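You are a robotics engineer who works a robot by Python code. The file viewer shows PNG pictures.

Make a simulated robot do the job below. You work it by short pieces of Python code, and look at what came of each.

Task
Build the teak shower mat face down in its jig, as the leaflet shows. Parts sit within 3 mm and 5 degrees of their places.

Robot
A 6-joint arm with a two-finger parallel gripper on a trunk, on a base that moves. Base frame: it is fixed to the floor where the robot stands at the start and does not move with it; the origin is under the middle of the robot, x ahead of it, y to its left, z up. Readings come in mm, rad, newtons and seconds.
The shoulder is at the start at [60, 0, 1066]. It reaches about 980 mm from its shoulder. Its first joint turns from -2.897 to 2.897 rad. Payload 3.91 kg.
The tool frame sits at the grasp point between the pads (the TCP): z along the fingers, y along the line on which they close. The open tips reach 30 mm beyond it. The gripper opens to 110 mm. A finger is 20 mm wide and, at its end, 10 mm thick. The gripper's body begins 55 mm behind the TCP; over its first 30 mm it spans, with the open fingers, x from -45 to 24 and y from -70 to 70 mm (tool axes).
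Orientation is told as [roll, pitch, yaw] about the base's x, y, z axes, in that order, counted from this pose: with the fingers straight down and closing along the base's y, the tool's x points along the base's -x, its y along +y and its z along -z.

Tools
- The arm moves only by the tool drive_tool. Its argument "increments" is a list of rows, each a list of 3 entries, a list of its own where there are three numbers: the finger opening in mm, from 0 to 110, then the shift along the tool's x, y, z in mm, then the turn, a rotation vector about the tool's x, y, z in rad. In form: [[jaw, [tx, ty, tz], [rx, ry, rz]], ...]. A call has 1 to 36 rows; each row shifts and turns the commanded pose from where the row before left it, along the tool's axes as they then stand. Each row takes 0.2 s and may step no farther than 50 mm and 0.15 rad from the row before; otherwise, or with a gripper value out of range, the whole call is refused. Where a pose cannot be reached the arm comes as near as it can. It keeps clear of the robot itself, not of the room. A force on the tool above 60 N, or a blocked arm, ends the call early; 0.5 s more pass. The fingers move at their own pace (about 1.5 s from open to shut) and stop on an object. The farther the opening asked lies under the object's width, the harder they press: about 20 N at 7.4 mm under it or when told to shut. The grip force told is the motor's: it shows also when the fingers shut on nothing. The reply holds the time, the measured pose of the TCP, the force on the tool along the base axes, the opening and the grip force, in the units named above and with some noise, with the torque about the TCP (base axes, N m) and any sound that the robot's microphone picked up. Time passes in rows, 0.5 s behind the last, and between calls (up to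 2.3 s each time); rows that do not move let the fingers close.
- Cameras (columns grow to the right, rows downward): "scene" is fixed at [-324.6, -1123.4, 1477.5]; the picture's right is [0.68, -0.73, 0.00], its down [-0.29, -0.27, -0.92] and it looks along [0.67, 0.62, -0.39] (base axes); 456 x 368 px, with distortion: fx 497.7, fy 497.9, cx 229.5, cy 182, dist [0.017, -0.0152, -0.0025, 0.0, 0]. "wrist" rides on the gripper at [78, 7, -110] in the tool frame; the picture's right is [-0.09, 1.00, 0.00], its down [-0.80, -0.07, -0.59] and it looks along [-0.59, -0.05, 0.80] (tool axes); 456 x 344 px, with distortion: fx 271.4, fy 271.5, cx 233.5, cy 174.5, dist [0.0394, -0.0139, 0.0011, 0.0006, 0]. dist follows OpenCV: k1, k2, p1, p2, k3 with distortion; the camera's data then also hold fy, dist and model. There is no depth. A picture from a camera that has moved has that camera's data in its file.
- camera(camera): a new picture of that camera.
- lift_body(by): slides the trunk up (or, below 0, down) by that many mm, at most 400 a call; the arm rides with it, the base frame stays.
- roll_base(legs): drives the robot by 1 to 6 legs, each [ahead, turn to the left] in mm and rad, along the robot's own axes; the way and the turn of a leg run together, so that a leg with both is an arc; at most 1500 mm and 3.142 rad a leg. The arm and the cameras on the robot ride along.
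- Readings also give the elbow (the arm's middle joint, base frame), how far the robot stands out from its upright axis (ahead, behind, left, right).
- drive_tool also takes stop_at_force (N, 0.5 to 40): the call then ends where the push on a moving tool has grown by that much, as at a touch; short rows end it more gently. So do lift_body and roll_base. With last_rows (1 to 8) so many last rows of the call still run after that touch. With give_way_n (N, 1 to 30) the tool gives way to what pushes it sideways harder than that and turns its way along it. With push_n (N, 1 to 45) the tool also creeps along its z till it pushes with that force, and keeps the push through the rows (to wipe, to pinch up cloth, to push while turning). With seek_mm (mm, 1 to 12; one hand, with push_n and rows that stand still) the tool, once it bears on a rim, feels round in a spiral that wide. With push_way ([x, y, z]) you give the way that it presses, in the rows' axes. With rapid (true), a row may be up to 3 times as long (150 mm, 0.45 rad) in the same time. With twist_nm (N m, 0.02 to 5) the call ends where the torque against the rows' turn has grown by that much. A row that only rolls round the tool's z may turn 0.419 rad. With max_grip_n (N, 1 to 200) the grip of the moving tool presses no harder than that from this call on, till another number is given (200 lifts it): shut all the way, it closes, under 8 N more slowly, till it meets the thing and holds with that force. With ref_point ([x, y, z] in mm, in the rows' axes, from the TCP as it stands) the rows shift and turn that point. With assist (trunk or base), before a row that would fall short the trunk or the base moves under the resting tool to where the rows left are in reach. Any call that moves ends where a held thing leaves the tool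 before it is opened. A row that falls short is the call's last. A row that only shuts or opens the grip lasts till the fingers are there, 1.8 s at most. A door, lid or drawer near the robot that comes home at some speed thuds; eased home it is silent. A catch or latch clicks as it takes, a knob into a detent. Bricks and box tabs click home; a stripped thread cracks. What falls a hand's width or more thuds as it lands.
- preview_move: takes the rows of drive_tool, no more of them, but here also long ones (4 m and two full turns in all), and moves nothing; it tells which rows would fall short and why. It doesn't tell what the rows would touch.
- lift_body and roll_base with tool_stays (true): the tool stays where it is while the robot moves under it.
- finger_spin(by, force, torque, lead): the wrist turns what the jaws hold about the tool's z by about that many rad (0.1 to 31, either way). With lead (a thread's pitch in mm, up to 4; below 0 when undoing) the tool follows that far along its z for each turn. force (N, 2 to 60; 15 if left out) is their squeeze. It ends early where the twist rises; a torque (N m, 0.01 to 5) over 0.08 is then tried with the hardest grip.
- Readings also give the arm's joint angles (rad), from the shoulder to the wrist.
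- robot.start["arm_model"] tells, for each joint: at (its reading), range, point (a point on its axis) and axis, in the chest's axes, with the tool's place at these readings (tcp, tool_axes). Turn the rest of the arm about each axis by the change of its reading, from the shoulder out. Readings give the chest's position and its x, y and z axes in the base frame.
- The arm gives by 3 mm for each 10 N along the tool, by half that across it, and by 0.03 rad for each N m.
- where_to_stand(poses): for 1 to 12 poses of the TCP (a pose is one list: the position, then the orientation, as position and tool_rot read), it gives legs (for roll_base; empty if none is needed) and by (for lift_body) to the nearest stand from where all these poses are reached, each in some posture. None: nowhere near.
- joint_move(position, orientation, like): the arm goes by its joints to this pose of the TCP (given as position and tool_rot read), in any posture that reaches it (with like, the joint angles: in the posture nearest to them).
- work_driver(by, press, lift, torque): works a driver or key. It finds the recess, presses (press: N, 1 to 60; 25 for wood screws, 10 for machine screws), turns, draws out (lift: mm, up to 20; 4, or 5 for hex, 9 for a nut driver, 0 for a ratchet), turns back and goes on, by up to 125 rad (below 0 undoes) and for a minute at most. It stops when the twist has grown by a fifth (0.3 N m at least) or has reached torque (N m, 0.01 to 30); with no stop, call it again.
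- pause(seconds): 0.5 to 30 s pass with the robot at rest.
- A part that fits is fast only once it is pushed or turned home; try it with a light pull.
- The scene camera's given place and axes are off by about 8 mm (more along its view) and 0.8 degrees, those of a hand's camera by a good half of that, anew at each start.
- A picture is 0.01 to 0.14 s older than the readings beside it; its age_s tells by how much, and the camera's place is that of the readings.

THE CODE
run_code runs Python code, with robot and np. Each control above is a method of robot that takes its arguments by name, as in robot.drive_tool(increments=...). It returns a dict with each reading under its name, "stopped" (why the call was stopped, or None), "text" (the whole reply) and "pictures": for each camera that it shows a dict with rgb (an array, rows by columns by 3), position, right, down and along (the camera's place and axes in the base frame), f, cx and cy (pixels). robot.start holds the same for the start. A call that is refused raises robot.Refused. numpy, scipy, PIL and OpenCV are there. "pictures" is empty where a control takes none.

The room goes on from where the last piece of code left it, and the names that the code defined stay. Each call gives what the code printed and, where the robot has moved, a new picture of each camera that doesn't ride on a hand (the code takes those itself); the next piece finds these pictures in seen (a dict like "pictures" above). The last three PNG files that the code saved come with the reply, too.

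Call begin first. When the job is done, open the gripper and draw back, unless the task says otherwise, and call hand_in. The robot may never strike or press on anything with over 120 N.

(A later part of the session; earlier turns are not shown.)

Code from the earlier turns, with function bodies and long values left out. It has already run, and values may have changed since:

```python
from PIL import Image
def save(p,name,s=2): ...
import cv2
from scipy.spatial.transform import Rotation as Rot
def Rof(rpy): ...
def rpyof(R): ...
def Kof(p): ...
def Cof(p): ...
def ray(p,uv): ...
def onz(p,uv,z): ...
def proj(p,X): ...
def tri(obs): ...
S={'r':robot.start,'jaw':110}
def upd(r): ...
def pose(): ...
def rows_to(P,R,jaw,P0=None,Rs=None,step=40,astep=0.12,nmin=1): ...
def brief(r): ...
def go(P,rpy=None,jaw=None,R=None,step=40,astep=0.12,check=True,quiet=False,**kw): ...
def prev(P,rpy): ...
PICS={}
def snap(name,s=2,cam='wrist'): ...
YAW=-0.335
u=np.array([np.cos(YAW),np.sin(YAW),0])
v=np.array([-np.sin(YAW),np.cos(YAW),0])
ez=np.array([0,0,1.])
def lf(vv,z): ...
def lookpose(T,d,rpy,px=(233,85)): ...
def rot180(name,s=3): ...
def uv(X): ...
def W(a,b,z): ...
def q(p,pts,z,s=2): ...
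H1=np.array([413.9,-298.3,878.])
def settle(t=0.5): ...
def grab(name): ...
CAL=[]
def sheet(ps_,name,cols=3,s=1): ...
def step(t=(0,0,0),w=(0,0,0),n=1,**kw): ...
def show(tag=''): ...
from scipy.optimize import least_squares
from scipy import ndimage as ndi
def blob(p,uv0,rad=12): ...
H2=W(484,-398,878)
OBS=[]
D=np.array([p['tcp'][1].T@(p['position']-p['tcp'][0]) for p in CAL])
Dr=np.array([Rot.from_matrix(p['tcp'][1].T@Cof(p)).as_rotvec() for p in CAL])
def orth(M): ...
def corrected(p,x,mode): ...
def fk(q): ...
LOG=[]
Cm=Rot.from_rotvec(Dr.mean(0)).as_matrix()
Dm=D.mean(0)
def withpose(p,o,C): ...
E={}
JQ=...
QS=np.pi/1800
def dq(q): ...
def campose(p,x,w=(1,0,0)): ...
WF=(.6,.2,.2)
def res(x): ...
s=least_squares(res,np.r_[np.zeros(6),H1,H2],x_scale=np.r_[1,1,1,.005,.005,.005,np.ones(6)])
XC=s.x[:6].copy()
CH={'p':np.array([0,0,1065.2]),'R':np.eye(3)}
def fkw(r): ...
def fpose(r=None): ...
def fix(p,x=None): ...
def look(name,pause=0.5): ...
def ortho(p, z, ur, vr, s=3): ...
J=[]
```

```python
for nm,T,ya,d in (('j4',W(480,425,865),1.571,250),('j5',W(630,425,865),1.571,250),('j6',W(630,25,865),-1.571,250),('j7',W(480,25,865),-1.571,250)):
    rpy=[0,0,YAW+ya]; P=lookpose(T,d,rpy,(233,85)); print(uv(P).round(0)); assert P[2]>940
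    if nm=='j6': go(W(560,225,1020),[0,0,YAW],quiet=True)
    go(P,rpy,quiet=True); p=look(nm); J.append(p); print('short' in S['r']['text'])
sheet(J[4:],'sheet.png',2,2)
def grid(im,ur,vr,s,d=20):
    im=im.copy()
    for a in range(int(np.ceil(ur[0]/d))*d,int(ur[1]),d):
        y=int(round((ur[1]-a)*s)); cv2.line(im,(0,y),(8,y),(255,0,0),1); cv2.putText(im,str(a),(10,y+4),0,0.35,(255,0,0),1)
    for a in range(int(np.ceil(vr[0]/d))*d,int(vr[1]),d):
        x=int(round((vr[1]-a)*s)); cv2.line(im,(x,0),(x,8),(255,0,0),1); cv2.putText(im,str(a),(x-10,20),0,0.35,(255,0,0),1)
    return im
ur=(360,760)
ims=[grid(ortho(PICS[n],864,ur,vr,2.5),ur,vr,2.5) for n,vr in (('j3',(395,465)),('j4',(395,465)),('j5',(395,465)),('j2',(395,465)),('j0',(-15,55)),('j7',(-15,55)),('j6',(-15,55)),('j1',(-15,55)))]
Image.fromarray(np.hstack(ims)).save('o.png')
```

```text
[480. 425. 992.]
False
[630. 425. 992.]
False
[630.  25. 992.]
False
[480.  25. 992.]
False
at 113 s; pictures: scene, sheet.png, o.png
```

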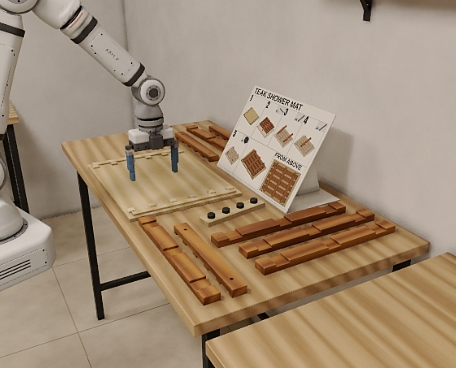

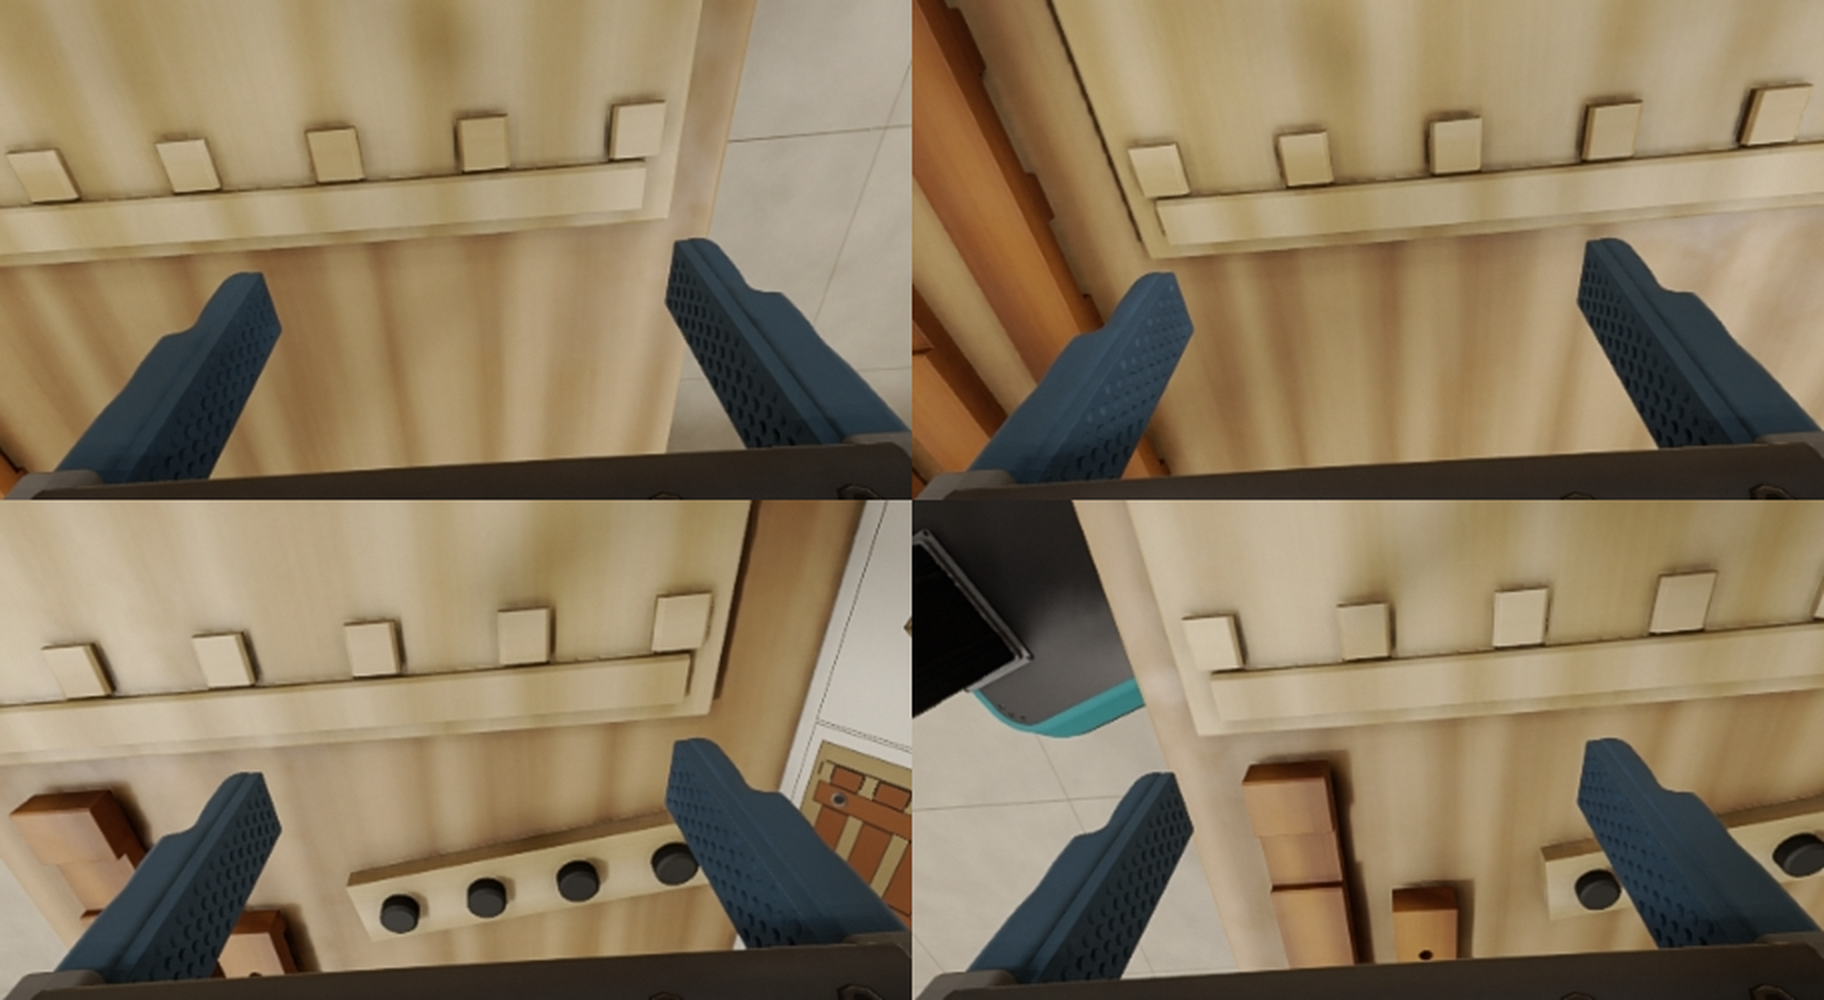

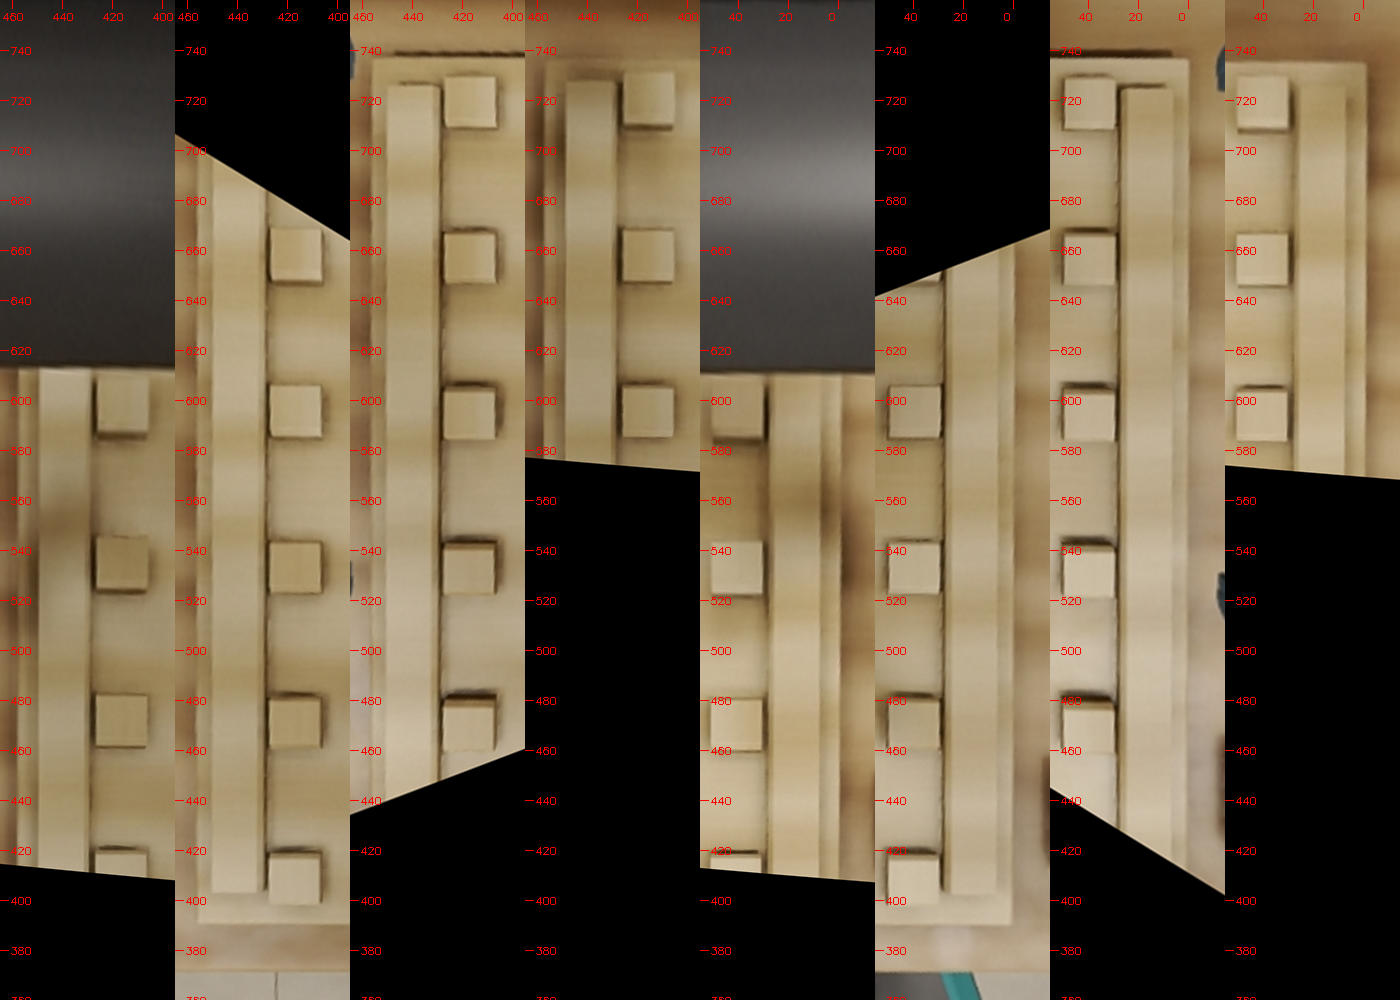

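```python
FM=np.zeros((344,456),np.uint8)
cv2.fillPoly(FM,[np.array([[0,344],[0,240],[20,232],[76,164],[112,132],[134,132],[145,165],[110,236],[367,220],[328,152],[333,115],[358,115],[397,142],[442,212],[456,212],[456,344]])],1)
def gray(p,ch=None):
    a=p['rgb'].astype(float); return a.mean(2) if ch is None else a@np.array(ch,float)
def profile(p,A,B,n,rng=3,ds=0.1,ch=None,mask=None):
    mask=FM if mask is None else mask
    ss=np.arange(-rng,rng+1e-6,ds); m=max(5,int(np.linalg.norm(B-A)/1.0)); ts=np.linspace(0,1,m)
    X=A[None,None]+ts[None,:,None]*(B-A)+ss[:,None,None]*n
    Xc=(X.reshape(-1,3)-p['position'])@Cof(p)
    if Xc[:,2].min()<20 or (np.hypot(Xc[:,0],Xc[:,1])/Xc[:,2]).max()>1.15: return None
    px=proj(p,X.reshape(-1,3))
    if px[:,0].min()<1 or px[:,0].max()>454 or px[:,1].min()<1 or px[:,1].max()>342: return None
    if mask[px[:,1].round().astype(int),px[:,0].round().astype(int)].any(): return None
    g=ndi.map_coordinates(gray(p,ch),[px[:,1],px[:,0]],order=3).reshape(len(ss),m).mean(1)
    return ss,g
def edge(p,A,B,n,sign=0,rng=2.5,thr=6,ch=None,mask=None):
    pr=profile(p,A,B,n,rng+0.5,ch=ch,mask=mask)
    if pr is None: return None
    ss,g=pr; d=ndi.gaussian_filter1d(g,2.5,order=1,mode='nearest')/0.1; d=np.abs(d) if sign==0 else d*sign
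    k=5+np.argmax(d[5:-5])
    if d[k]<thr or k in(5,len(d)-6): return None
    return ss[k],d[k]
def jigpt(x,a,b,z):
    c,s_=np.cos(x[2]),np.sin(x[2]); return W(x[0]+a*c-b*s_,x[1]+a*s_+b*c,z)
def jigedges(x):
    # x: u0,v0,th,z,pitch,halfu,vin,vout
    L=[]
    for sb in(-1,1):
        for k in range(6):
            a=(k-2.5)*x[4]; h=x[5]; b0,b1=sb*x[6],sb*x[7]; bm=(b0+b1)/2
            for sa in(-1,1): L.append(((a+sa*h,bm-7),(a+sa*h,bm+7),(sa,0)))
            L.append(((a-7,b0),(a+7,b0),(0,-sb))); L.append(((a-7,b1),(a+7,b1),(0,sb)))
    return [(jigpt(x,*A,x[3]),jigpt(x,*B,x[3]),jigpt(x,*n,0)-jigpt(x,0,0,0)) for A,B,n in L]
def lineres(p,A,B,n,ro,rd):
    # distance (mm) along n from the model edge to the ray, in the edge's level plane
    X=ro+rd*(A[2]-ro[2])/rd[2]; return (X-A)@n
def fitjig(pics,x0,free=range(8),verbose=True):
    x=np.array(x0,float); free=list(free)
    for it in range(3):
        M=[]
        for ip,p in enumerate(pics):
            for k,(A,B,n) in enumerate(jigedges(x)):
                e=edge(p,A,B,n,-1,rng=2.5 if it==0 else 1.5,thr=8)
                if e:
                    X=(A+B)/2+n*e[0]; d=X-p['position']; M.append((ip,k,p['position'],d/np.linalg.norm(d)))
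        def res(y):
            xx=x.copy(); xx[free]=y; Ed=jigedges(xx); return np.array([lineres(None,*Ed[k],ro,rd) for ip,k,ro,rd in M])
        s=least_squares(res,x[free],loss='soft_l1',f_scale=0.3,x_scale=np.array([1,1,.005,1,1,1,1,1])[free]); x[free]=s.x
    if verbose:
        print(x,'th mrad',x[2]*1000,'n',len(M),'rms',np.sqrt(np.mean(s.fun**2)))
        Ed=jigedges(x)
        for ip in range(len(pics)):
            ru=[f*(Ed[k][2]@u) for f,(i,k,_,_) in zip(s.fun,M) if i==ip and abs(Ed[k][2]@u)>.7]; rv=[f*(Ed[k][2]@v) for f,(i,k,_,_) in zip(s.fun,M) if i==ip and abs(Ed[k][2]@v)>.7]
            print(ip,'du %.2f (%d) dv %.2f (%d)'%(np.median(ru) if ru else 0,len(ru),np.median(rv) if rv else 0,len(rv)))
    return x
JX=fitjig(J,[564,228,-0.002,863,62,10,179,199])
```

```text
[563.665 228.282  -0.002 865.98   61.873  10.058 178.163 198.427] th mrad -2.1738307935367556 n 119 rms 0.40129501267559137
0 du -0.77 (6) dv 0.19 (6)
1 du -0.39 (6) dv 0.29 (6)
2 du 0.29 (6) dv -0.40 (6)
3 du 0.21 (6) dv -0.15 (6)
4 du -0.27 (9) dv 0.01 (10)
5 du 0.01 (9) dv 0.41 (10)
6 du 0.22 (9) dv -0.09 (10)
7 du 0.28 (6) dv -0.21 (8)
at 113 s; pictures: none, as the robot has not moved
```

```python
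SV=[]
for nm,T,ya,d,px in (('s0',W(424,-75,868),-1.571,215,(233,85)),('s1',W(424,-223,868),-1.571,215,(233,85)),('s2',W(424,-380,868),-1.571,215,(233,85)),('s3',W(424,-223,868),-3.14,290,(233,60)),('s4',W(424,-90,868),-3.14,240,(233,170)),):
    rpy=[0,0,YAW+ya]; P=lookpose(T,d,rpy,px); print(uv(P).round(0)); assert P[2]>935
    go(P,rpy,quiet=True); p=look(nm); SV.append(p); print('short' in S['r']['text'])
sheet(SV[:4],'sheet.png',2,2); save(SV[4],'x.png',3)
```

```text
[423. -86. 962.]
False
[ 423. -234.  962.]
False
[ 423. -391.  962.]
False
[ 414. -223. 1040.]
False
[485. -96. 953.]
False
at 124 s; pictures: scene, sheet.png, x.png
```

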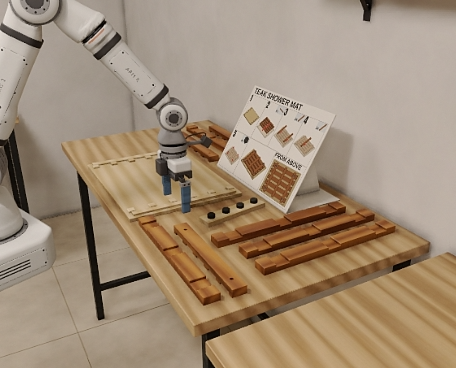

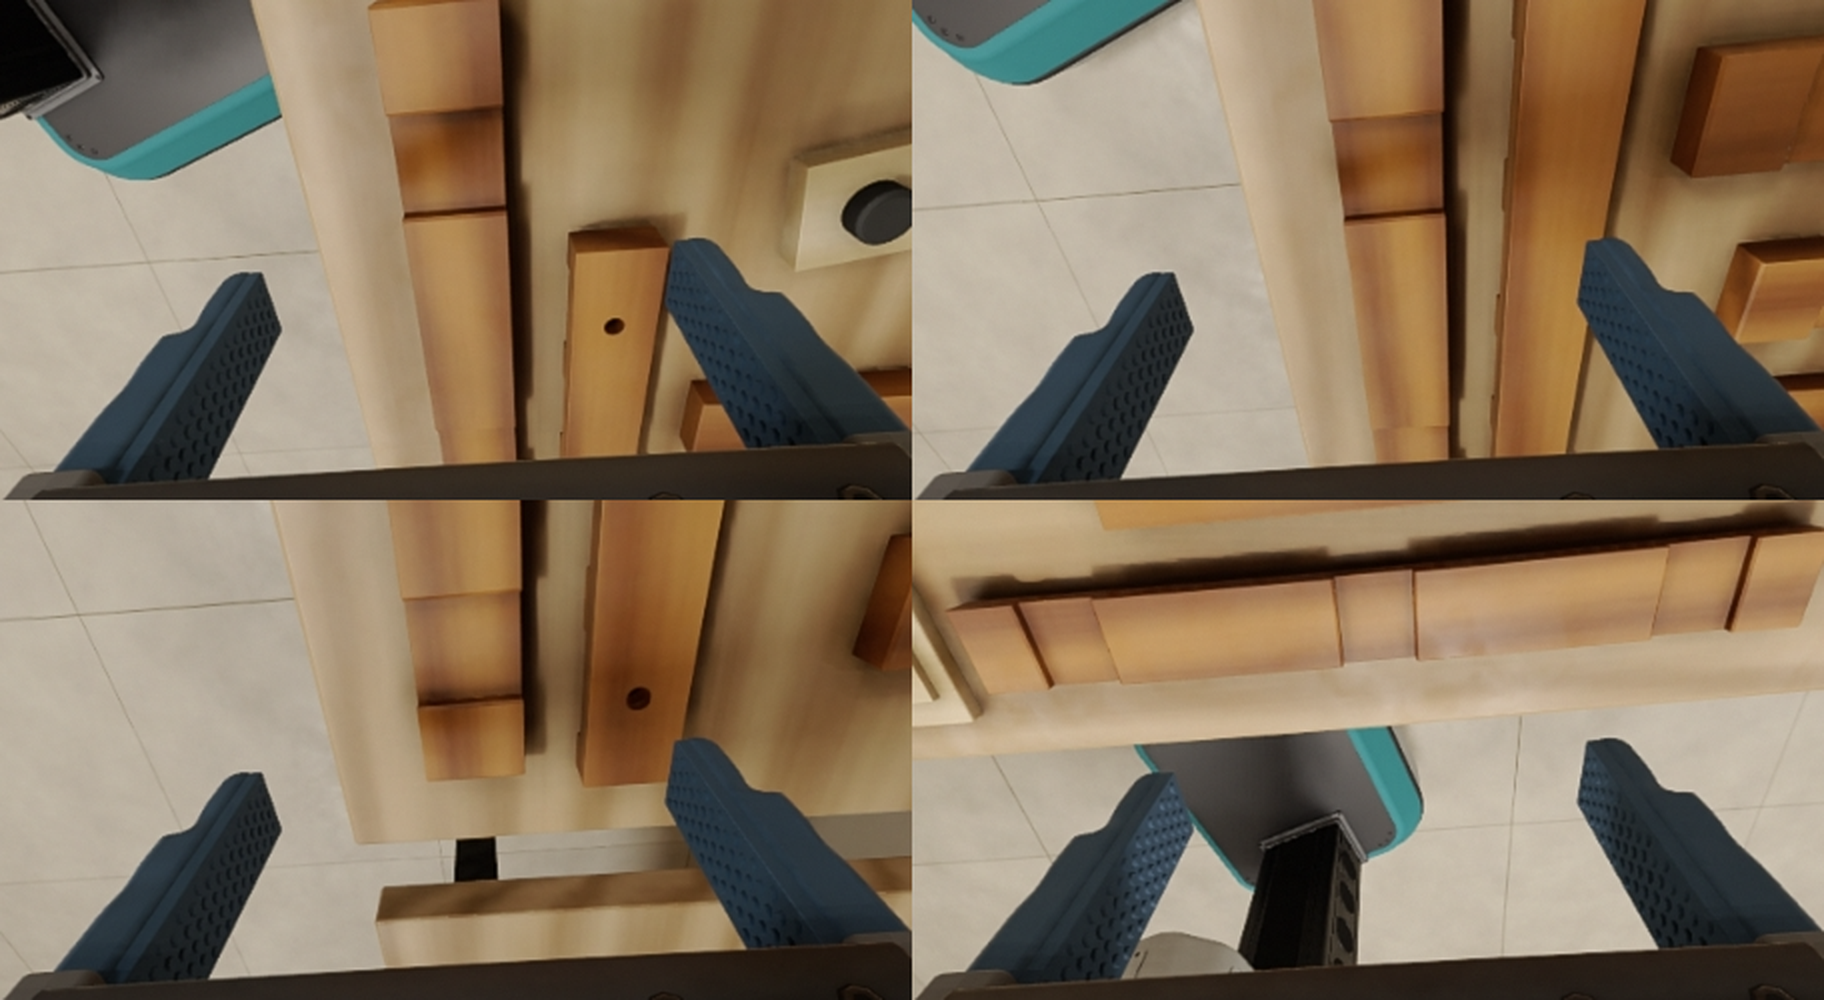

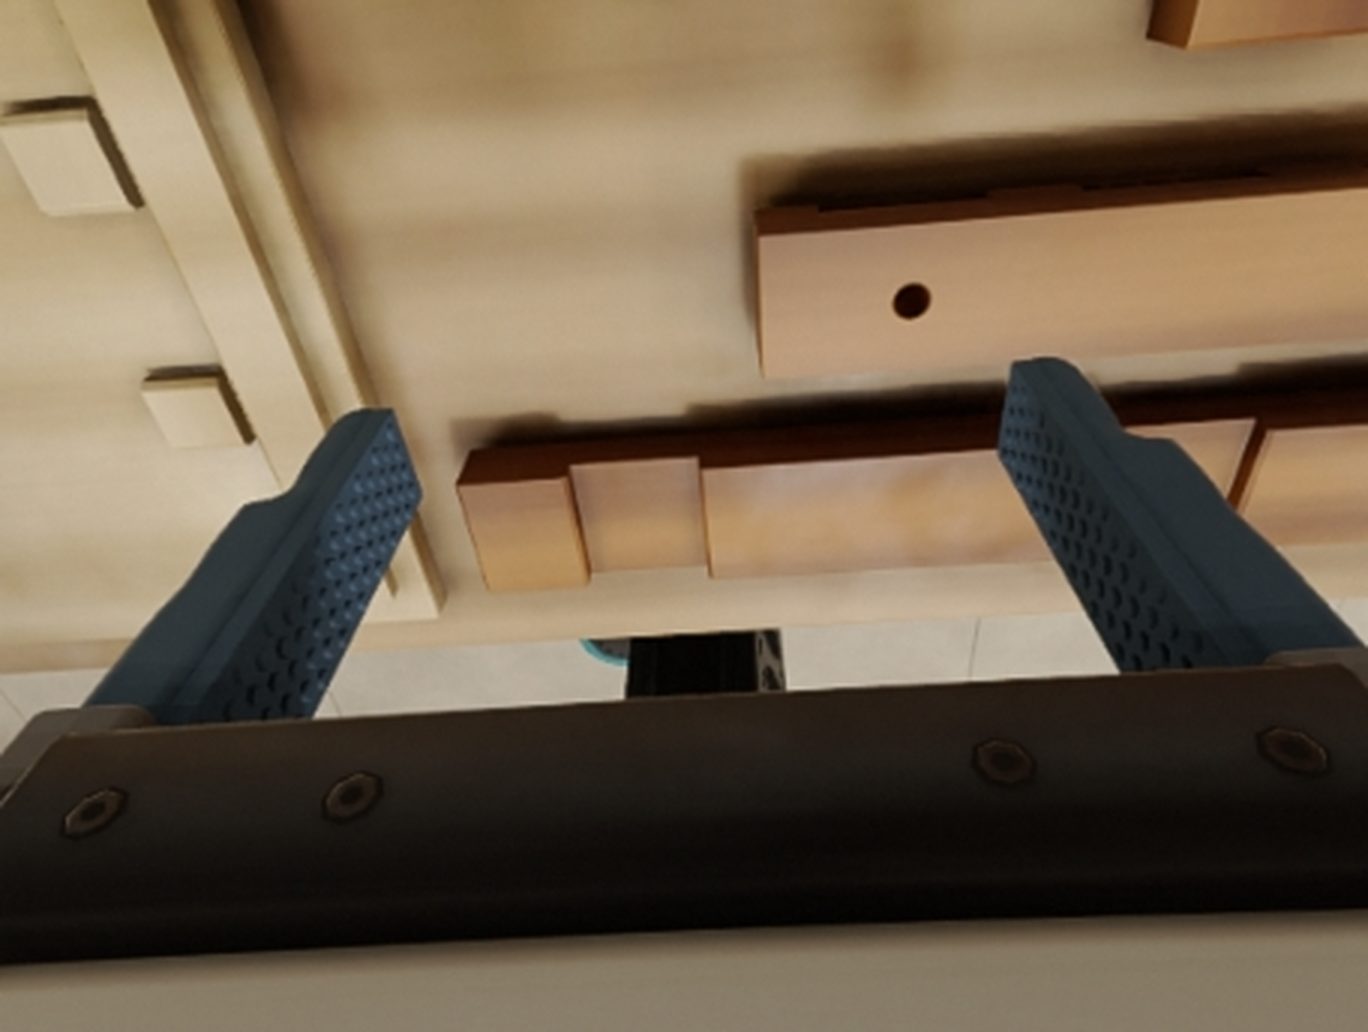

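```python
vr=(-445,-5); ur=(395,515)
ims=[grid(ortho(p,872,ur,vr,3),ur,vr,3) for p in (SV[3],SV[4])]
comp=np.zeros_like(ims[0]); o=[ortho(p,872,ur,vr,3) for p in SV[:3]]
comp[:,:450]=o[0][:,:450]; comp[:,450:920]=o[1][:,450:920]; comp[:,920:]=o[2][:,920:]
Image.fromarray(np.vstack(ims+[grid(comp,ur,vr,3)])).save('o.png')
s4=SV[4]
# heights on the side face in view s4
def onplane(p,px,X0,n):
    o,d=ray(p,px); return o+d*((X0-o)@n)/(d@n)
print(tri([(s4,(460/3,486/3)),(SV[3],((948-912)/2,(610-500)/2)),]))
for n,x in dict(topcorner=(460,486),botcorner=(472,451),notchtop=(568,478),notchbot=(570,464),n2bot=(698,456),n2top=(702,468)).items(): print(n,uv(onplane(s4,(x[0]/3,x[1]/3),W(444.5,0,0),u)).round(1))
for n,x in dict(topcorner=(758,236),botcorner=(756,210),n1=(819,205),n1top=(819,211),n2=(990,192),n3=(1082,183),n4=(1268,171)).items(): print(n,uv(onplane(s4,(x[0]/3,x[1]/3),W(507,0,0),u)).round(1))
```

```text
(array([ 411.846, -169.426,  869.401]), [array([ 0.5, -0.5]), array([-0.5,  0.4])])
topcorner [444.5 -24.3 869.9]
botcorner [444.5 -23.3 851.1]
notchtop [444.5 -54.7 869.5]
notchbot [444.5 -54.3 862.2]
n2bot [444.5 -90.9 862.6]
n2top [444.5 -92.1 869.1]
topcorner [ 507.  -109.9  871.5]
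botcorner [ 507.  -110.5  851.2]
n1 [ 507.  -125.9  851.7]
n1top [ 507.  -125.3  856.6]
n2 [ 507.  -166.2  853.7]
n3 [ 507.  -187.7  853.4]
n4 [ 507.  -227.3  857.6]
at 124 s; pictures: o.png
```

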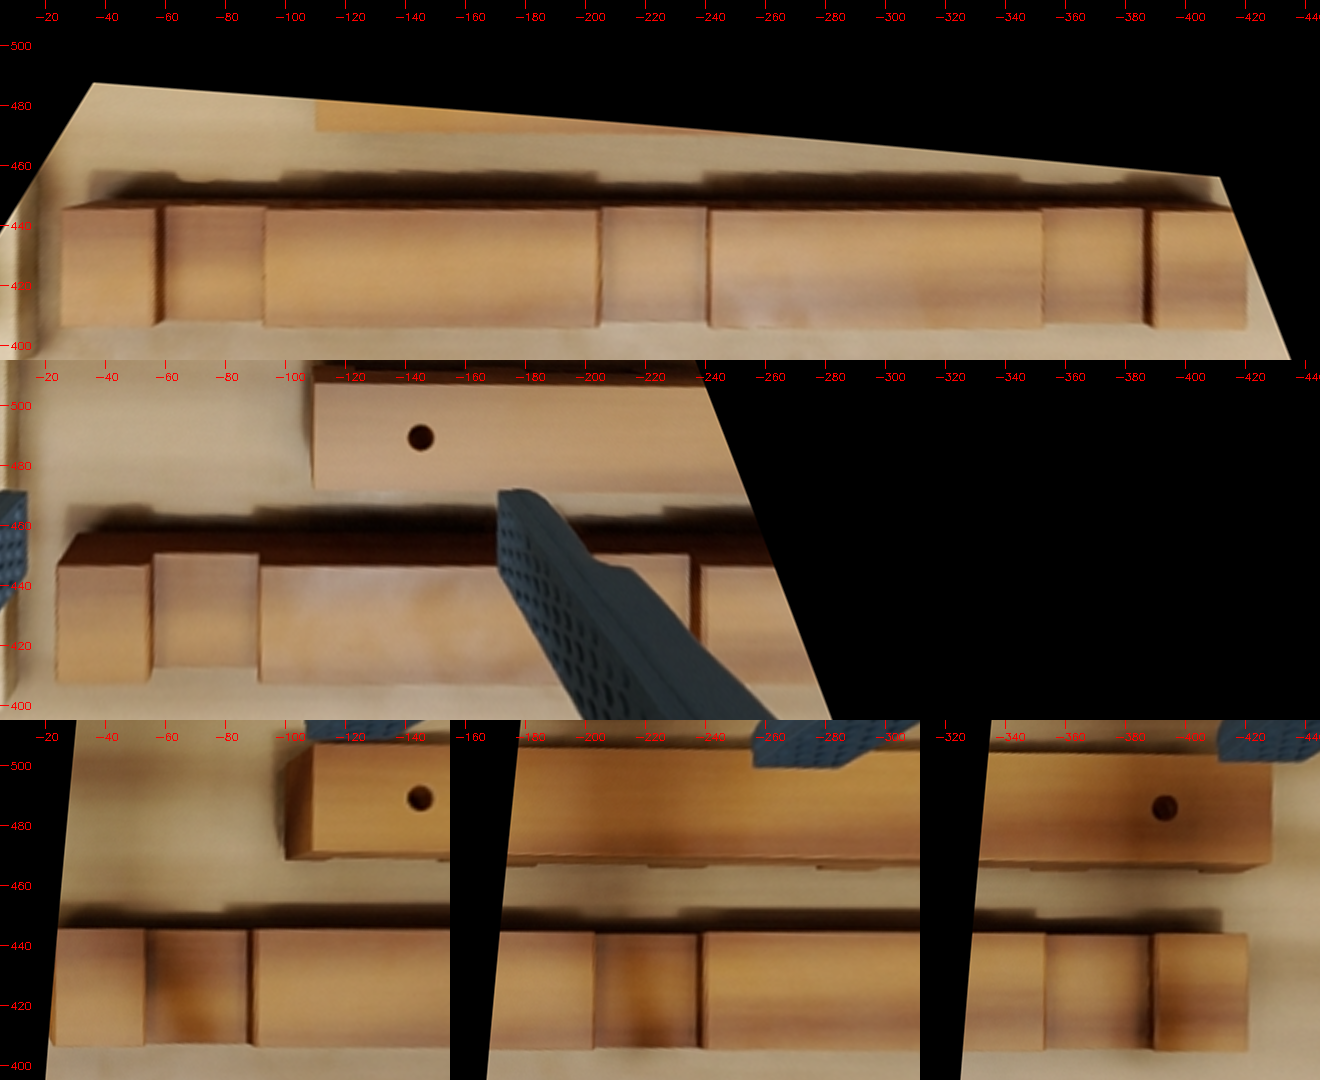

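```python
def edgec(p,A,B,n,rng=2.5,thr=6,mask=None):
    ds=[]
    for ch in ((1,0,0),(0,1,0),(0,0,1)):
        pr=profile(p,A,B,n,rng+0.5,ch=ch,mask=mask)
        if pr is None: return None
        ds.append(ndi.gaussian_filter1d(pr[1],2.5,order=1,mode='nearest')/0.1)
    ss=pr[0]; d=np.linalg.norm(ds,axis=0); k=5+np.argmax(d[5:-5])
    if d[k]<thr or k in(5,len(d)-6): return None
    return ss[k],d[k]
def baredges(x,kind):
    # x: u,v,theta(long axis from u),ztop,halfL,halfW,notchpos,notchhalf
    hl,hw,npos,nh=x[4:8]; L=[]
    if kind=='slat':
        segs=[(-196,-172),(-128,-93),(-93,-58),(-58,-23),(23,58),(58,93),(93,128),(172,196)]
        for c in(-npos,0,npos):
            for sa in(-1,1): L.append(((c+sa*nh,-14),(c+sa*nh,14),(-sa,0),'n'))
    else: segs=[(a,a+31) for a in np.arange(-155,150,31)]
    for a0,a1 in segs:
        for sb in(-1,1): L.append(((a0,sb*hw),(a1,sb*hw),(0,sb),'l'))
    for sa in(-1,1): L.append(((sa*hl,-13),(sa*hl,13),(sa,0),'e'))
    return [(jigpt(x,*A,x[3]),jigpt(x,*B,x[3]),jigpt(x,*n,0)-jigpt(x,0,0,0),t,A) for A,B,n,t in L]
def fitbar(pics,x0,kind,free=(0,1,2),verbose=1,rngs=(5,2,1.5),mask=None,use='lne'):
    x=np.array(x0,float); free=list(free)
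    for rg in rngs:
        M=[]
        for ip,p in enumerate(pics):
            for k,(A,B,n,t,_) in enumerate(baredges(x,kind)):
                if t not in use: continue
                e=edgec(p,A,B,n,rng=rg,thr=8,mask=mask)
                if e:
                    X=(A+B)/2+n*e[0]; d=X-p['position']; M.append((ip,k,p['position'],d/np.linalg.norm(d)))
        def res(y):
            xx=x.copy(); xx[free]=y; Ed=baredges(xx,kind); return np.array([lineres(None,*Ed[k][:3],ro,rd) for ip,k,ro,rd in M])
        s=least_squares(res,x[free],loss='soft_l1',f_scale=0.3,x_scale=np.array([1,1,.005,1,1,1,1,1])[free]); x[free]=s.x
    if verbose: print(kind,x.round(2),'th %.4f'%x[2],'n',len(M),'rms %.2f'%np.sqrt(np.mean(s.fun**2)))
    if verbose>1:
        Ed=baredges(x,kind)
        for ip in range(len(pics)): print(ip,' '.join('%s%+.0f/%+.0f:%.1f'%(Ed[k][3],Ed[k][4][0],Ed[k][4][1],f) for f,(i,k,_,_) in zip(s.fun,M) if i==ip))
    return x
S1=fitbar(SV,[425,-222,np.pi/2-0.005,868,200,20,150,18.5],'slat',free=range(8),verbose=2,rngs=(2,1.5,1.5))
RV=SV+[campose(CAL[i],XC,WF) for i in (0,2,5,9,10,11,14)]
R1=fitbar(RV,[487.3,-269.2,np.pi/2-0.012,872,160,18,0,0],'rail',free=range(6),verbose=2,rngs=(2,1.5,1.5))
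```

```text
slat [ 424.86 -222.72    1.57  870.07  199.5    19.92  148.86   18.49] th 1.5677 n 52 rms 0.41
0 l+23/-20:0.3 l+23/+20:-0.3 l+58/-20:0.3 l+58/+20:-0.3 l+93/-20:0.4 l+93/+20:-0.3 l+172/-20:0.2 l+172/+20:-0.2
1 n-18/-14:1.3 n+18/-14:-1.5 l-128/-20:-0.0 l-128/+20:0.2 l-93/-20:0.1 l-93/+20:0.1 l-58/-20:-0.1 l-58/+20:-0.1
2 n-167/-14:-0.2 n-130/-14:-0.1 l-196/-20:-0.2 l-196/+20:0.1 e-200/-13:-0.0
3 n-167/-14:-0.1 n-130/-14:-0.1 n-18/-14:-0.8 n+18/-14:1.2 n+130/-14:-0.0 n+167/-14:0.0 l-196/+20:-0.2 l-128/-20:0.1 l-128/+20:-0.1 l-93/-20:0.0 l-93/+20:0.1 l-58/-20:-0.1 l-58/+20:-0.0 l+23/-20:-0.1 l+23/+20:0.0 l+58/-20:-0.1 l+58/+20:0.0 l+93/-20:-0.2 l+93/+20:0.1 l+172/-20:-0.3 l+172/+20:0.3 e+200/-13:-0.8
4 n+130/-14:0.5 n+167/-14:0.3 l+58/-20:0.1 l+58/+20:-0.1 l+93/-20:-0.0 l+93/+20:0.2 l+172/-20:-0.0 l+172/+20:0.2 e+200/-13:0.8
rail [ 487.47 -269.36    1.56  871.81  159.88   17.99    0.      0.  ] th 1.5595 n 117 rms 0.41
0 l+62/-18:0.2 l+62/+18:-0.3 l+93/-18:0.1 l+93/+18:-0.5 l+124/+18:-0.2 e+160/-13:0.2
1 l-93/-18:-0.1 l-93/+18:0.1 l-62/+18:0.2 l-31/+18:0.3 l+0/+18:0.2 l+31/-18:-0.4 l+31/+18:0.3 l+62/+18:0.2
2 l-155/+18:0.2 l-124/-18:-0.3 l-124/+18:0.2
3 l+62/+18:-0.3 l+93/+18:-0.1 l+124/+18:-0.1
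4 l+31/-18:0.2 l+31/+18:-0.7 l+62/-18:0.2 l+93/-18:0.2 l+124/-18:0.0 l+124/+18:1.2 e+160/-13:-0.1
5 l-93/-18:-0.0 l-62/-18:-0.0 l-62/+18:0.1 l-31/-18:-0.1 l-31/+18:0.2 l+0/-18:-0.2 l+0/+18:0.2 l+31/-18:-0.2 l+31/+18:0.2 l+62/-18:-0.3 l+62/+18:0.2 l+93/-18:-0.5 l+93/+18:0.4 l+124/-18:-0.8 l+124/+18:0.3 e+160/-13:-0.3
6 l-155/-18:0.2 l-155/+18:-0.1 l-124/-18:0.3 l-124/+18:-0.2 l-93/-18:0.2 l-93/+18:-0.2 l-62/-18:0.2 l-62/+18:-0.2 l-31/-18:0.2 l-31/+18:-0.2 l+0/-18:0.2 l+0/+18:-0.2 l+31/-18:0.2 l+31/+18:1.3 l+62/-18:0.2 l+62/+18:-0.4 l+93/-18:0.2 l+93/+18:1.4 l+124/-18:-0.1 l+124/+18:-0.4 e-160/-13:-0.2 e+160/-13:0.2
7 l+62/-18:-0.6 l+62/+18:1.4 l+93/-18:-0.5 l+93/+18:0.3 l+124/-18:-0.7 l+124/+18:1.3 e+160/-13:-0.0
8 l-31/-18:0.3 l-31/+18:-0.5 l+0/-18:0.4 l+0/+18:-0.5 l+31/-18:0.3 l+31/+18:-0.5 l+62/-18:0.3 l+62/+18:-0.5 l+93/-18:0.3 l+93/+18:-0.5
9 l+62/-18:-0.1 l+62/+18:-0.1 l+93/-18:-0.3 l+93/+18:-0.1 l+124/-18:-0.3 l+124/+18:0.0 e+160/-13:0.0
10 l-155/-18:-0.1 l-124/-18:-0.1 l-124/+18:0.4 l-93/-18:-0.1 l-62/-18:-0.1 l-62/+18:0.3 l-31/-18:-0.1 l-31/+18:0.3 l+0/-18:-0.1 l+31/-18:-0.1 l+31/+18:0.1 l+62/-18:-0.1 l+93/-18:-0.2 l+93/+18:0.1 l+124/-18:-0.2 l+124/+18:-0.0 e-160/-13:0.2 e+160/-13:0.6
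11 l-31/-18:0.2 l+0/+18:-0.3 l+31/+18:-0.3 l+62/-18:0.2 l+62/+18:-0.3 l+93/-18:0.1 l+93/+18:-0.3 l+124/-18:1.2 l+124/+18:-0.3 e+160/-13:-0.9
at 124 s; pictures: none, as the robot has not moved
```

```python
def Rt(th): return Rof([0,0,YAW+th])
def err(P,R):
    p,Rm=fpose(); return np.array(P)-p,Rot.from_matrix(R@Rm.T).as_rotvec()
def wstep(d=(0,0,0),w=(0,0,0),n=1,hold=0,**kw):
    R=fpose()[1]; rows=[[S['jaw'],(R.T@np.array(d,float)/n).tolist(),(R.T@np.array(w,float)/n).tolist()]]*n+[[S['jaw'],[0,0,0],[0,0,0]]]*hold
    return upd(robot.drive_tool(increments=rows,**kw))
def servo(P,R,tol=0.55,rtol=0.0048,it=8,ztol=0.9,quiet=False):
    for k in range(it):
        e,w=err(P,R); dz=e[2] if abs(e[2])>ztol else 0
        eu=np.array(rpyof(R))-rpyof(fpose()[1]); eu=(eu+np.pi)%(2*np.pi)-np.pi
        if np.abs(e[:2]).max()<tol and dz==0 and np.abs(eu).max()<rtol: break
        g=0.9 if np.linalg.norm(e)>2 else 0.65
        tgt=rpyof(fpose()[1])+np.where(np.abs(eu)>=rtol,eu*np.where(np.abs(eu)>0.015,0.9,0.55),0); ww=Rot.from_matrix(Rof(tgt)@fpose()[1].T).as_rotvec()
        wstep(np.r_[np.where(np.abs(e[:2])>tol*0.7,e[:2],0),dz]*g,ww,hold=1)
    e,w=err(P,R)
    if not quiet: print('servo it',k,'err uvz',uv(e).round(2),'rot mrad',(uv(w)*1000).round(1))
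    return e,w
def mv(P,R,jaw=None,step=35,astep=0.1,**kw):
    if jaw is not None: S['jaw']=jaw
    P0,Rs=fpose(); rows=rows_to(P,R,S['jaw'],P0,Rs,step,astep)
    for i in range(0,len(rows),36):
        r=upd(robot.drive_tool(increments=rows[i:i+36],**kw))
        if r['stopped'] or 'short' in r['text']: print('!!',r['text']); raise RuntimeError('move stopped')
    return r
def st(tag=''):
    r=S['r']; P,R=fpose(); extra=[l for l in r['text'].split('\n') if not any(l.startswith(k) for k in ('t:','position','tool_rot','ft_force','wrist_torque','width','grip_force','joint','elbow','trunk','robot x','stands','chest','at '))]
    print(tag,'uvz',uv(P).round(1),'rpy',((rpyof(R)-[0,0,YAW])).round(4),'F',uv(np.array(r['ft_force'])).round(1),'T',uv(np.array(r['wrist_torque'])).round(2),'w',r['width'],'g',r['grip_force'],extra)
def touch(dist,f=4,row=1.0,**kw):
    n=min(36,int(np.ceil(dist/row))); return wstep((0,0,-dist),n=n,stop_at_force=f,**kw)
mv(W(520,-60,1000),Rt(-2.2),jaw=50)
mv(W(563,228,960),Rt(-np.pi/2)); mv(W(563,228,905),Rt(-np.pi/2)); servo(W(563,228,905),Rt(-np.pi/2)); st()
touch(20,3,0.7); st('touch'); settle(); st('rest')
for k in range(4): wstep((0,0,0.7),hold=3); st('up')
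wstep((0,0,40),n=3); st()
```

```text
servo it 1 err uvz [0.14 0.19 0.58] rot mrad [-1.7  1.2  1.4]
 uvz [562.9 227.8 904.4] rpy [ 0.001  0.002 -1.572] F [ 0.8 -0.2  0.6] T [-0.01  0.03 -0.01] w 50.2 g 0.1 []
touch uvz [564.5 227.  892.3] rpy [ 0.001  0.002 -1.572] F [-0.1  0.2  1.5] T [-0.02  0.03 -0.01] w 50.4 g 0.3 ["stopped in row 21: the force on the tool changed by as much as was asked; the commanded pose now lies on the row's line, as far along as the tool got"]
rest uvz [564.5 227.  892.3] rpy [ 0.001  0.002 -1.572] F [-0.4 -0.4  0.3] T [0.05 0.03 0.02] w 50.2 g 0.1 ['mean force: [-0.18, -0.24, 0.6]']
up uvz [565.3 227.1 893.2] rpy [ 0.003  0.002 -1.572] F [ 0.4 -0.4 -0.6] T [ 0.01  0.   -0.04] w 50.2 g 0.0 ['mean force: [0.09, 0.2, 0.04]']
up uvz [565.3 227.1 893.2] rpy [ 0.003  0.002 -1.572] F [0.4 0.4 0.6] T [0.01 0.03 0.01] w 50.2 g 0.1 ['mean force: [-0.25, 0.2, 0.06]']
up uvz [563.3 226.4 894.3] rpy [ 0.001  0.002 -1.571] F [ 0.1  0.1 -0.2] T [-0.03 -0.02 -0.04] w 50.2 g 0.0 ['mean force: [-0.23, 0.09, -0.06]']
up uvz [563.5 225.4 894.6] rpy [ 0.001  0.002 -1.572] F [-0.3 -0.5  0.3] T [-0.   -0.02 -0.01] w 50.2 g 0.0 ['mean force: [-0.31, 0.01, 0.2]']
 uvz [562.5 225.1 934.9] rpy [ 0.001  0.002 -1.572] F [ 0.2 -0.6 -0.1] T [ 0.01 -0.02  0.  ] w 50.2 g 0.1 []
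at 140 s; pictures: scene
```

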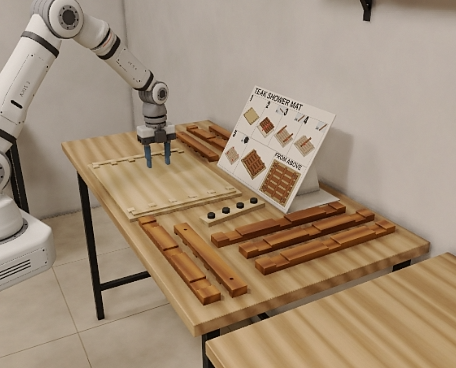

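```python
ZT=852.3
mv(W(520,100,960),Rt(-np.pi/2),jaw=52)
Rg=Rt(S1[2]-np.pi); Pg=W(S1[0],S1[1],885)
mv(Pg+ez*70,Rg); mv(Pg+ez*25,Rg); servo(Pg+ez*25,Rg)
wstep((0,0,-24),n=8,stop_at_force=6); st()
servo(Pg,Rg); st()
p=look('g1'); save(p,'x.png',2)
```

```text
servo it 7 err uvz [-0.93  0.34  0.86] rot mrad [ 3.5 -0.9 -1.8]
 uvz [ 425.3 -223.1  885. ] rpy [-0.    -0.003 -1.573] F [-0.3  0.1  0.7] T [ 0.02 -0.02 -0.01] w 52.3 g 0.0 []
servo it 0 err uvz [-0.47  0.41 -0.02] rot mrad [ 3.3 -0.3 -0.6]
 uvz [ 425.3 -223.1  885. ] rpy [-0.    -0.003 -1.573] F [-0.3  0.1  0.7] T [ 0.02 -0.02 -0.01] w 52.3 g 0.0 []
at 151 s; pictures: scene, x.png
```

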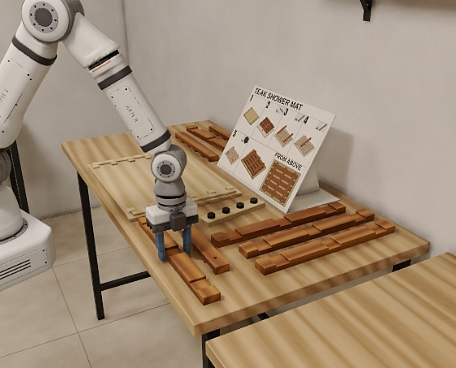

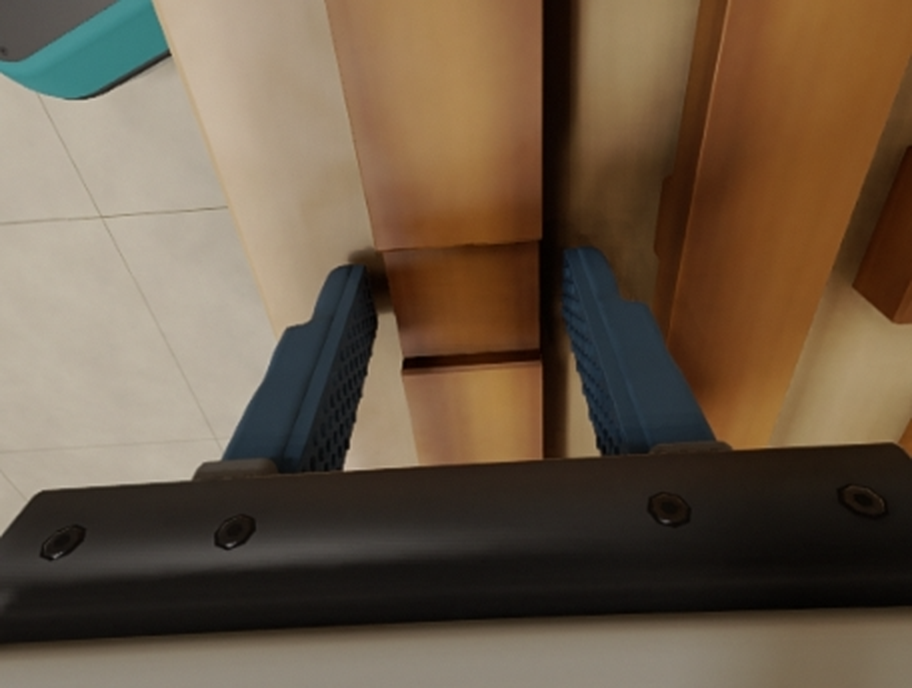

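```python
def cmask(p):
    a=p['rgb'].astype(int); m=((a[...,2]>a[...,0]+2)&(a.mean(2)<150)).astype(np.uint8)
    m=cv2.morphologyEx(m,cv2.MORPH_OPEN,np.ones((3,3),np.uint8)); m=cv2.dilate(m,np.ones((5,5),np.uint8))
    cv2.fillPoly(m,[np.array([[0,344],[0,240],[456,213],[456,344]])],1); return m
def virt(p):
    R=Rt(-np.pi/2); C=R@Cm; return withpose(p,R@Dm+C@XC[:3],C@Rot.from_rotvec(XC[3:]).as_matrix())
def inhand(p,kind,ztop,verbose=True):
    # tool at the origin, yaw -90deg (camera on +v side). returns du, dv, dtheta, z of the part's top
    q_=virt(p); m=cmask(p); hw=19.92 if kind=='slat' else 18.0; out=[]
    for b0 in (-52,-40,22,34,46,58):
        es=[edgec(q_,W(s_*hw,b0,ztop),W(s_*hw,b0+11,ztop),u*s_,rng=2.0,thr=8,mask=m) for s_ in(-1,1)]
        if es[0] and es[1]: out.append((b0+5.5,(es[1][0]-es[0][0])/2,2*hw+es[1][0]+es[0][0]))
    out=np.array(out)
    if verbose: print('along,centre,width\n',out.T.round(2))
    if kind=='slat':
        for b in(-18.5,18.5):
            pr=profile(q_,W(-12,b,ztop),W(12,b,ztop),v,rng=6,ds=0.5,mask=m)
            if pr is not None and verbose: print(b,' '.join('%.1f:%d'%(b+a,g) for a,g in zip(*pr)))
    return out
inhand(p,'slat',870-fpose()[0][2])
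print('expected offsets', S1[:2]-uv(fpose()[0])[:2])
def grip(j=0):
    S['jaw']=j; upd(robot.drive_tool(increments=[[j,[0,0,0],[0,0,0]]])); upd(robot.drive_tool(increments=[[j,[0,0,0],[0,0,0]]]*3))
grip(0); st('shut'); Pq=fpose()
p=look('g1b'); inhand(p,'slat',870-fpose()[0][2])
wstep((0,0,30),n=6,hold=3); st('lifted')
p=look('g1c'); inhand(p,'slat',870-Pq[0][2]); save(p,'x.png',2)
```

```text
along,centre,width
 [[-34.5   27.5   39.5   51.5 ]
 [ -0.1   -0.1   -0.1   -0.05]
 [ 39.44  39.64  39.64  39.74]]
-18.5 -24.5:113 -24.0:113 -23.5:113 -23.0:113 -22.5:112 -22.0:111 -21.5:111 -21.0:110 -20.5:109 -20.0:109 -19.5:109 -19.0:110 -18.5:106 -18.0:91 -17.5:80 -17.0:83 -16.5:83 -16.0:58 -15.5:29 -15.0:19 -14.5:20 -14.0:20 -13.5:19 -13.0:17 -12.5:17
18.5 12.5:55 13.0:55 13.5:55 14.0:54 14.5:53 15.0:54 15.5:54 16.0:53 16.5:53 17.0:52 17.5:51 18.0:48 18.5:47 19.0:46 19.5:43 20.0:46 20.5:57 21.0:70 21.5:73 22.0:72 22.5:72 23.0:73 23.5:72 24.0:73 24.5:72
expected offsets [-0.405  0.401]
shut uvz [ 425.1 -223.   884.4] rpy [-0.001 -0.003 -1.573] F [0.3 1.2 0.6] T [0.07 0.   0.05] w 39.6 g 20.2 ['mean force: [-0.12, 0.04, 0.5]']
along,centre,width
 [[27.5  39.5  51.5 ]
 [ 0.3   0.3   0.3 ]
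 [39.64 39.64 39.64]]
-18.5 -24.5:114 -24.0:114 -23.5:114 -23.0:113 -22.5:112 -22.0:112 -21.5:111 -21.0:110 -20.5:110 -20.0:109 -19.5:108 -19.0:109 -18.5:109 -18.0:97 -17.5:77 -17.0:71 -16.5:76 -16.0:66 -15.5:37 -15.0:17 -14.5:15 -14.0:16 -13.5:15 -13.0:14 -12.5:12
18.5 12.5:53 13.0:52 13.5:52 14.0:51 14.5:51 15.0:52 15.5:53 16.0:53 16.5:53 17.0:53 17.5:53 18.0:51 18.5:49 19.0:48 19.5:47 20.0:46 20.5:49 21.0:62 21.5:73 22.0:72 22.5:72 23.0:72 23.5:72 24.0:72 24.5:72
lifted uvz [ 425.4 -223.9  914.9] rpy [-0.002 -0.003 -1.573] F [-0.7 -0.5 -1.7] T [-0.01  0.01 -0.02] w 39.6 g 19.2 ['mean force: [-0.23, 0.09, -1.97]']
along,centre,width
 [[27.5  39.5  51.5 ]
 [ 0.25  0.25  0.25]
 [39.54 39.54 39.54]]
-18.5 -24.5:109 -24.0:108 -23.5:108 -23.0:108 -22.5:107 -22.0:106 -21.5:106 -21.0:105 -20.5:104 -20.0:103 -19.5:103 -19.0:104 -18.5:105 -18.0:93 -17.5:73 -17.0:67 -16.5:72 -16.0:62 -15.5:35 -15.0:16 -14.5:14 -14.0:15 -13.5:15 -13.0:14 -12.5:12
18.5 12.5:50 13.0:49 13.5:49 14.0:49 14.5:49 15.0:49 15.5:50 16.0:51 16.5:51 17.0:51 17.5:50 18.0:49 18.5:48 19.0:47 19.5:45 20.0:45 20.5:46 21.0:59 21.5:72 22.0:70 22.5:70 23.0:70 23.5:70 24.0:70 24.5:69
at 156 s; pictures: scene, x.png
```

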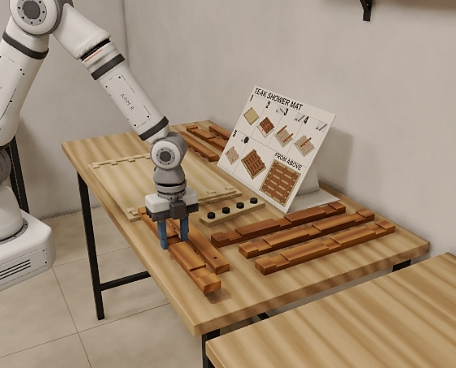

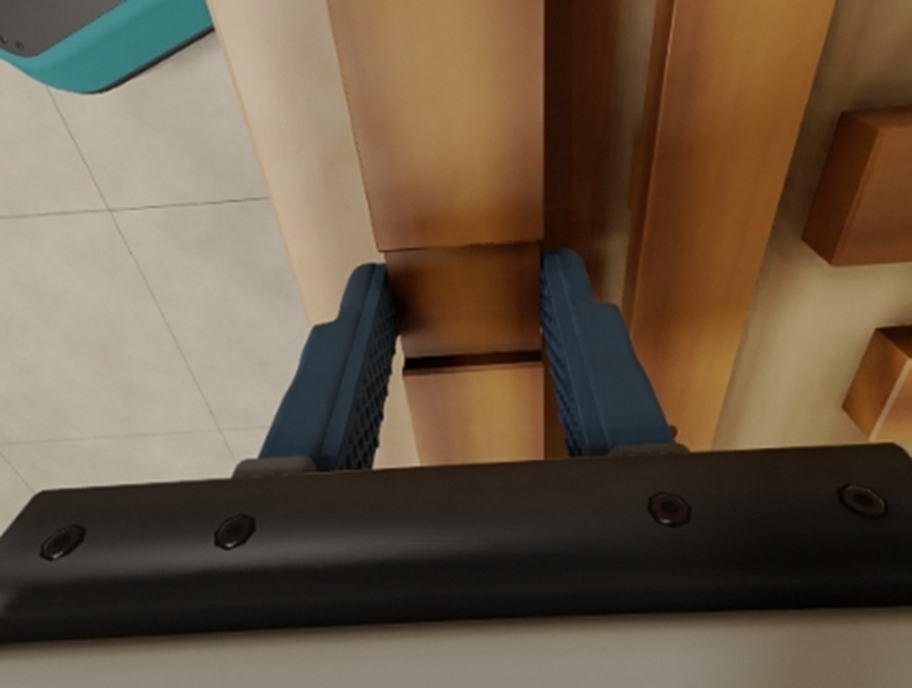

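```python
def slot(k,b=0,z=0): return jigpt(JX,k*62.0,b,z)
Rp=Rt(-np.pi/2+JX[2])
wstep((0,0,25),n=3)
Pp=slot(-2,-0.9,0)
mv(Pp+ez*940,Rp,step=25); mv(Pp+ez*904,Rp,step=10); servo(Pp+ez*903,Rp,tol=0.5,ztol=1.5,it=12); st(); print(uv(Pp))
p=look('h1'); inhand(p,'slat',870-Pq[0][2]); 
touch(11,3,0.5); st('touch'); settle(); st()
```

```text
servo it 1 err uvz [-0.43  0.36 -0.28] rot mrad [-0.8  1.5 -0.2]
 uvz [440.1 227.3 903.3] rpy [ 0.002  0.001 -1.573] F [-0.2  0.2 -1.1] T [ 0.02 -0.   -0.01] w 39.6 g 20.0 []
[439.663 227.652   0.   ]
along,centre,width
 [[-34.5   27.5   39.5   51.5 ]
 [  0.05   0.2    0.15   0.2 ]
 [ 39.14  39.24  39.14  39.24]]
-18.5 -24.5:92 -24.0:91 -23.5:91 -23.0:91 -22.5:91 -22.0:91 -21.5:91 -21.0:90 -20.5:90 -20.0:90 -19.5:90 -19.0:91 -18.5:92 -18.0:79 -17.5:54 -17.0:45 -16.5:49 -16.0:43 -15.5:23 -15.0:11 -14.5:10 -14.0:10 -13.5:10 -13.0:9 -12.5:8
18.5 12.5:69 13.0:67 13.5:67 14.0:66 14.5:65 15.0:64 15.5:63 16.0:62 16.5:61 17.0:59 17.5:57 18.0:55 18.5:53 19.0:52 19.5:51 20.0:49 20.5:47 21.0:59 21.5:70 22.0:69 22.5:69 23.0:70 23.5:70 24.0:71 24.5:71
touch uvz [439.7 228.3 896.7] rpy [ 0.001 -0.001 -1.573] F [-0.2 -0.1 -1.4] T [0.03 0.04 0.  ] w 39.6 g 20.2 ["stopped in row 17: the force on the tool changed by as much as was asked; the commanded pose now lies on the row's line, as far along as the tool got"]
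 uvz [439.9 228.4 896.7] rpy [ 0.002 -0.    -1.572] F [ 0.5 -0.6 -1.8] T [-0.08  0.04 -0.02] w 39.6 g 20.5 ['mean force: [-0.19, 0.04, -1.59]']
at 168 s; pictures: scene
```

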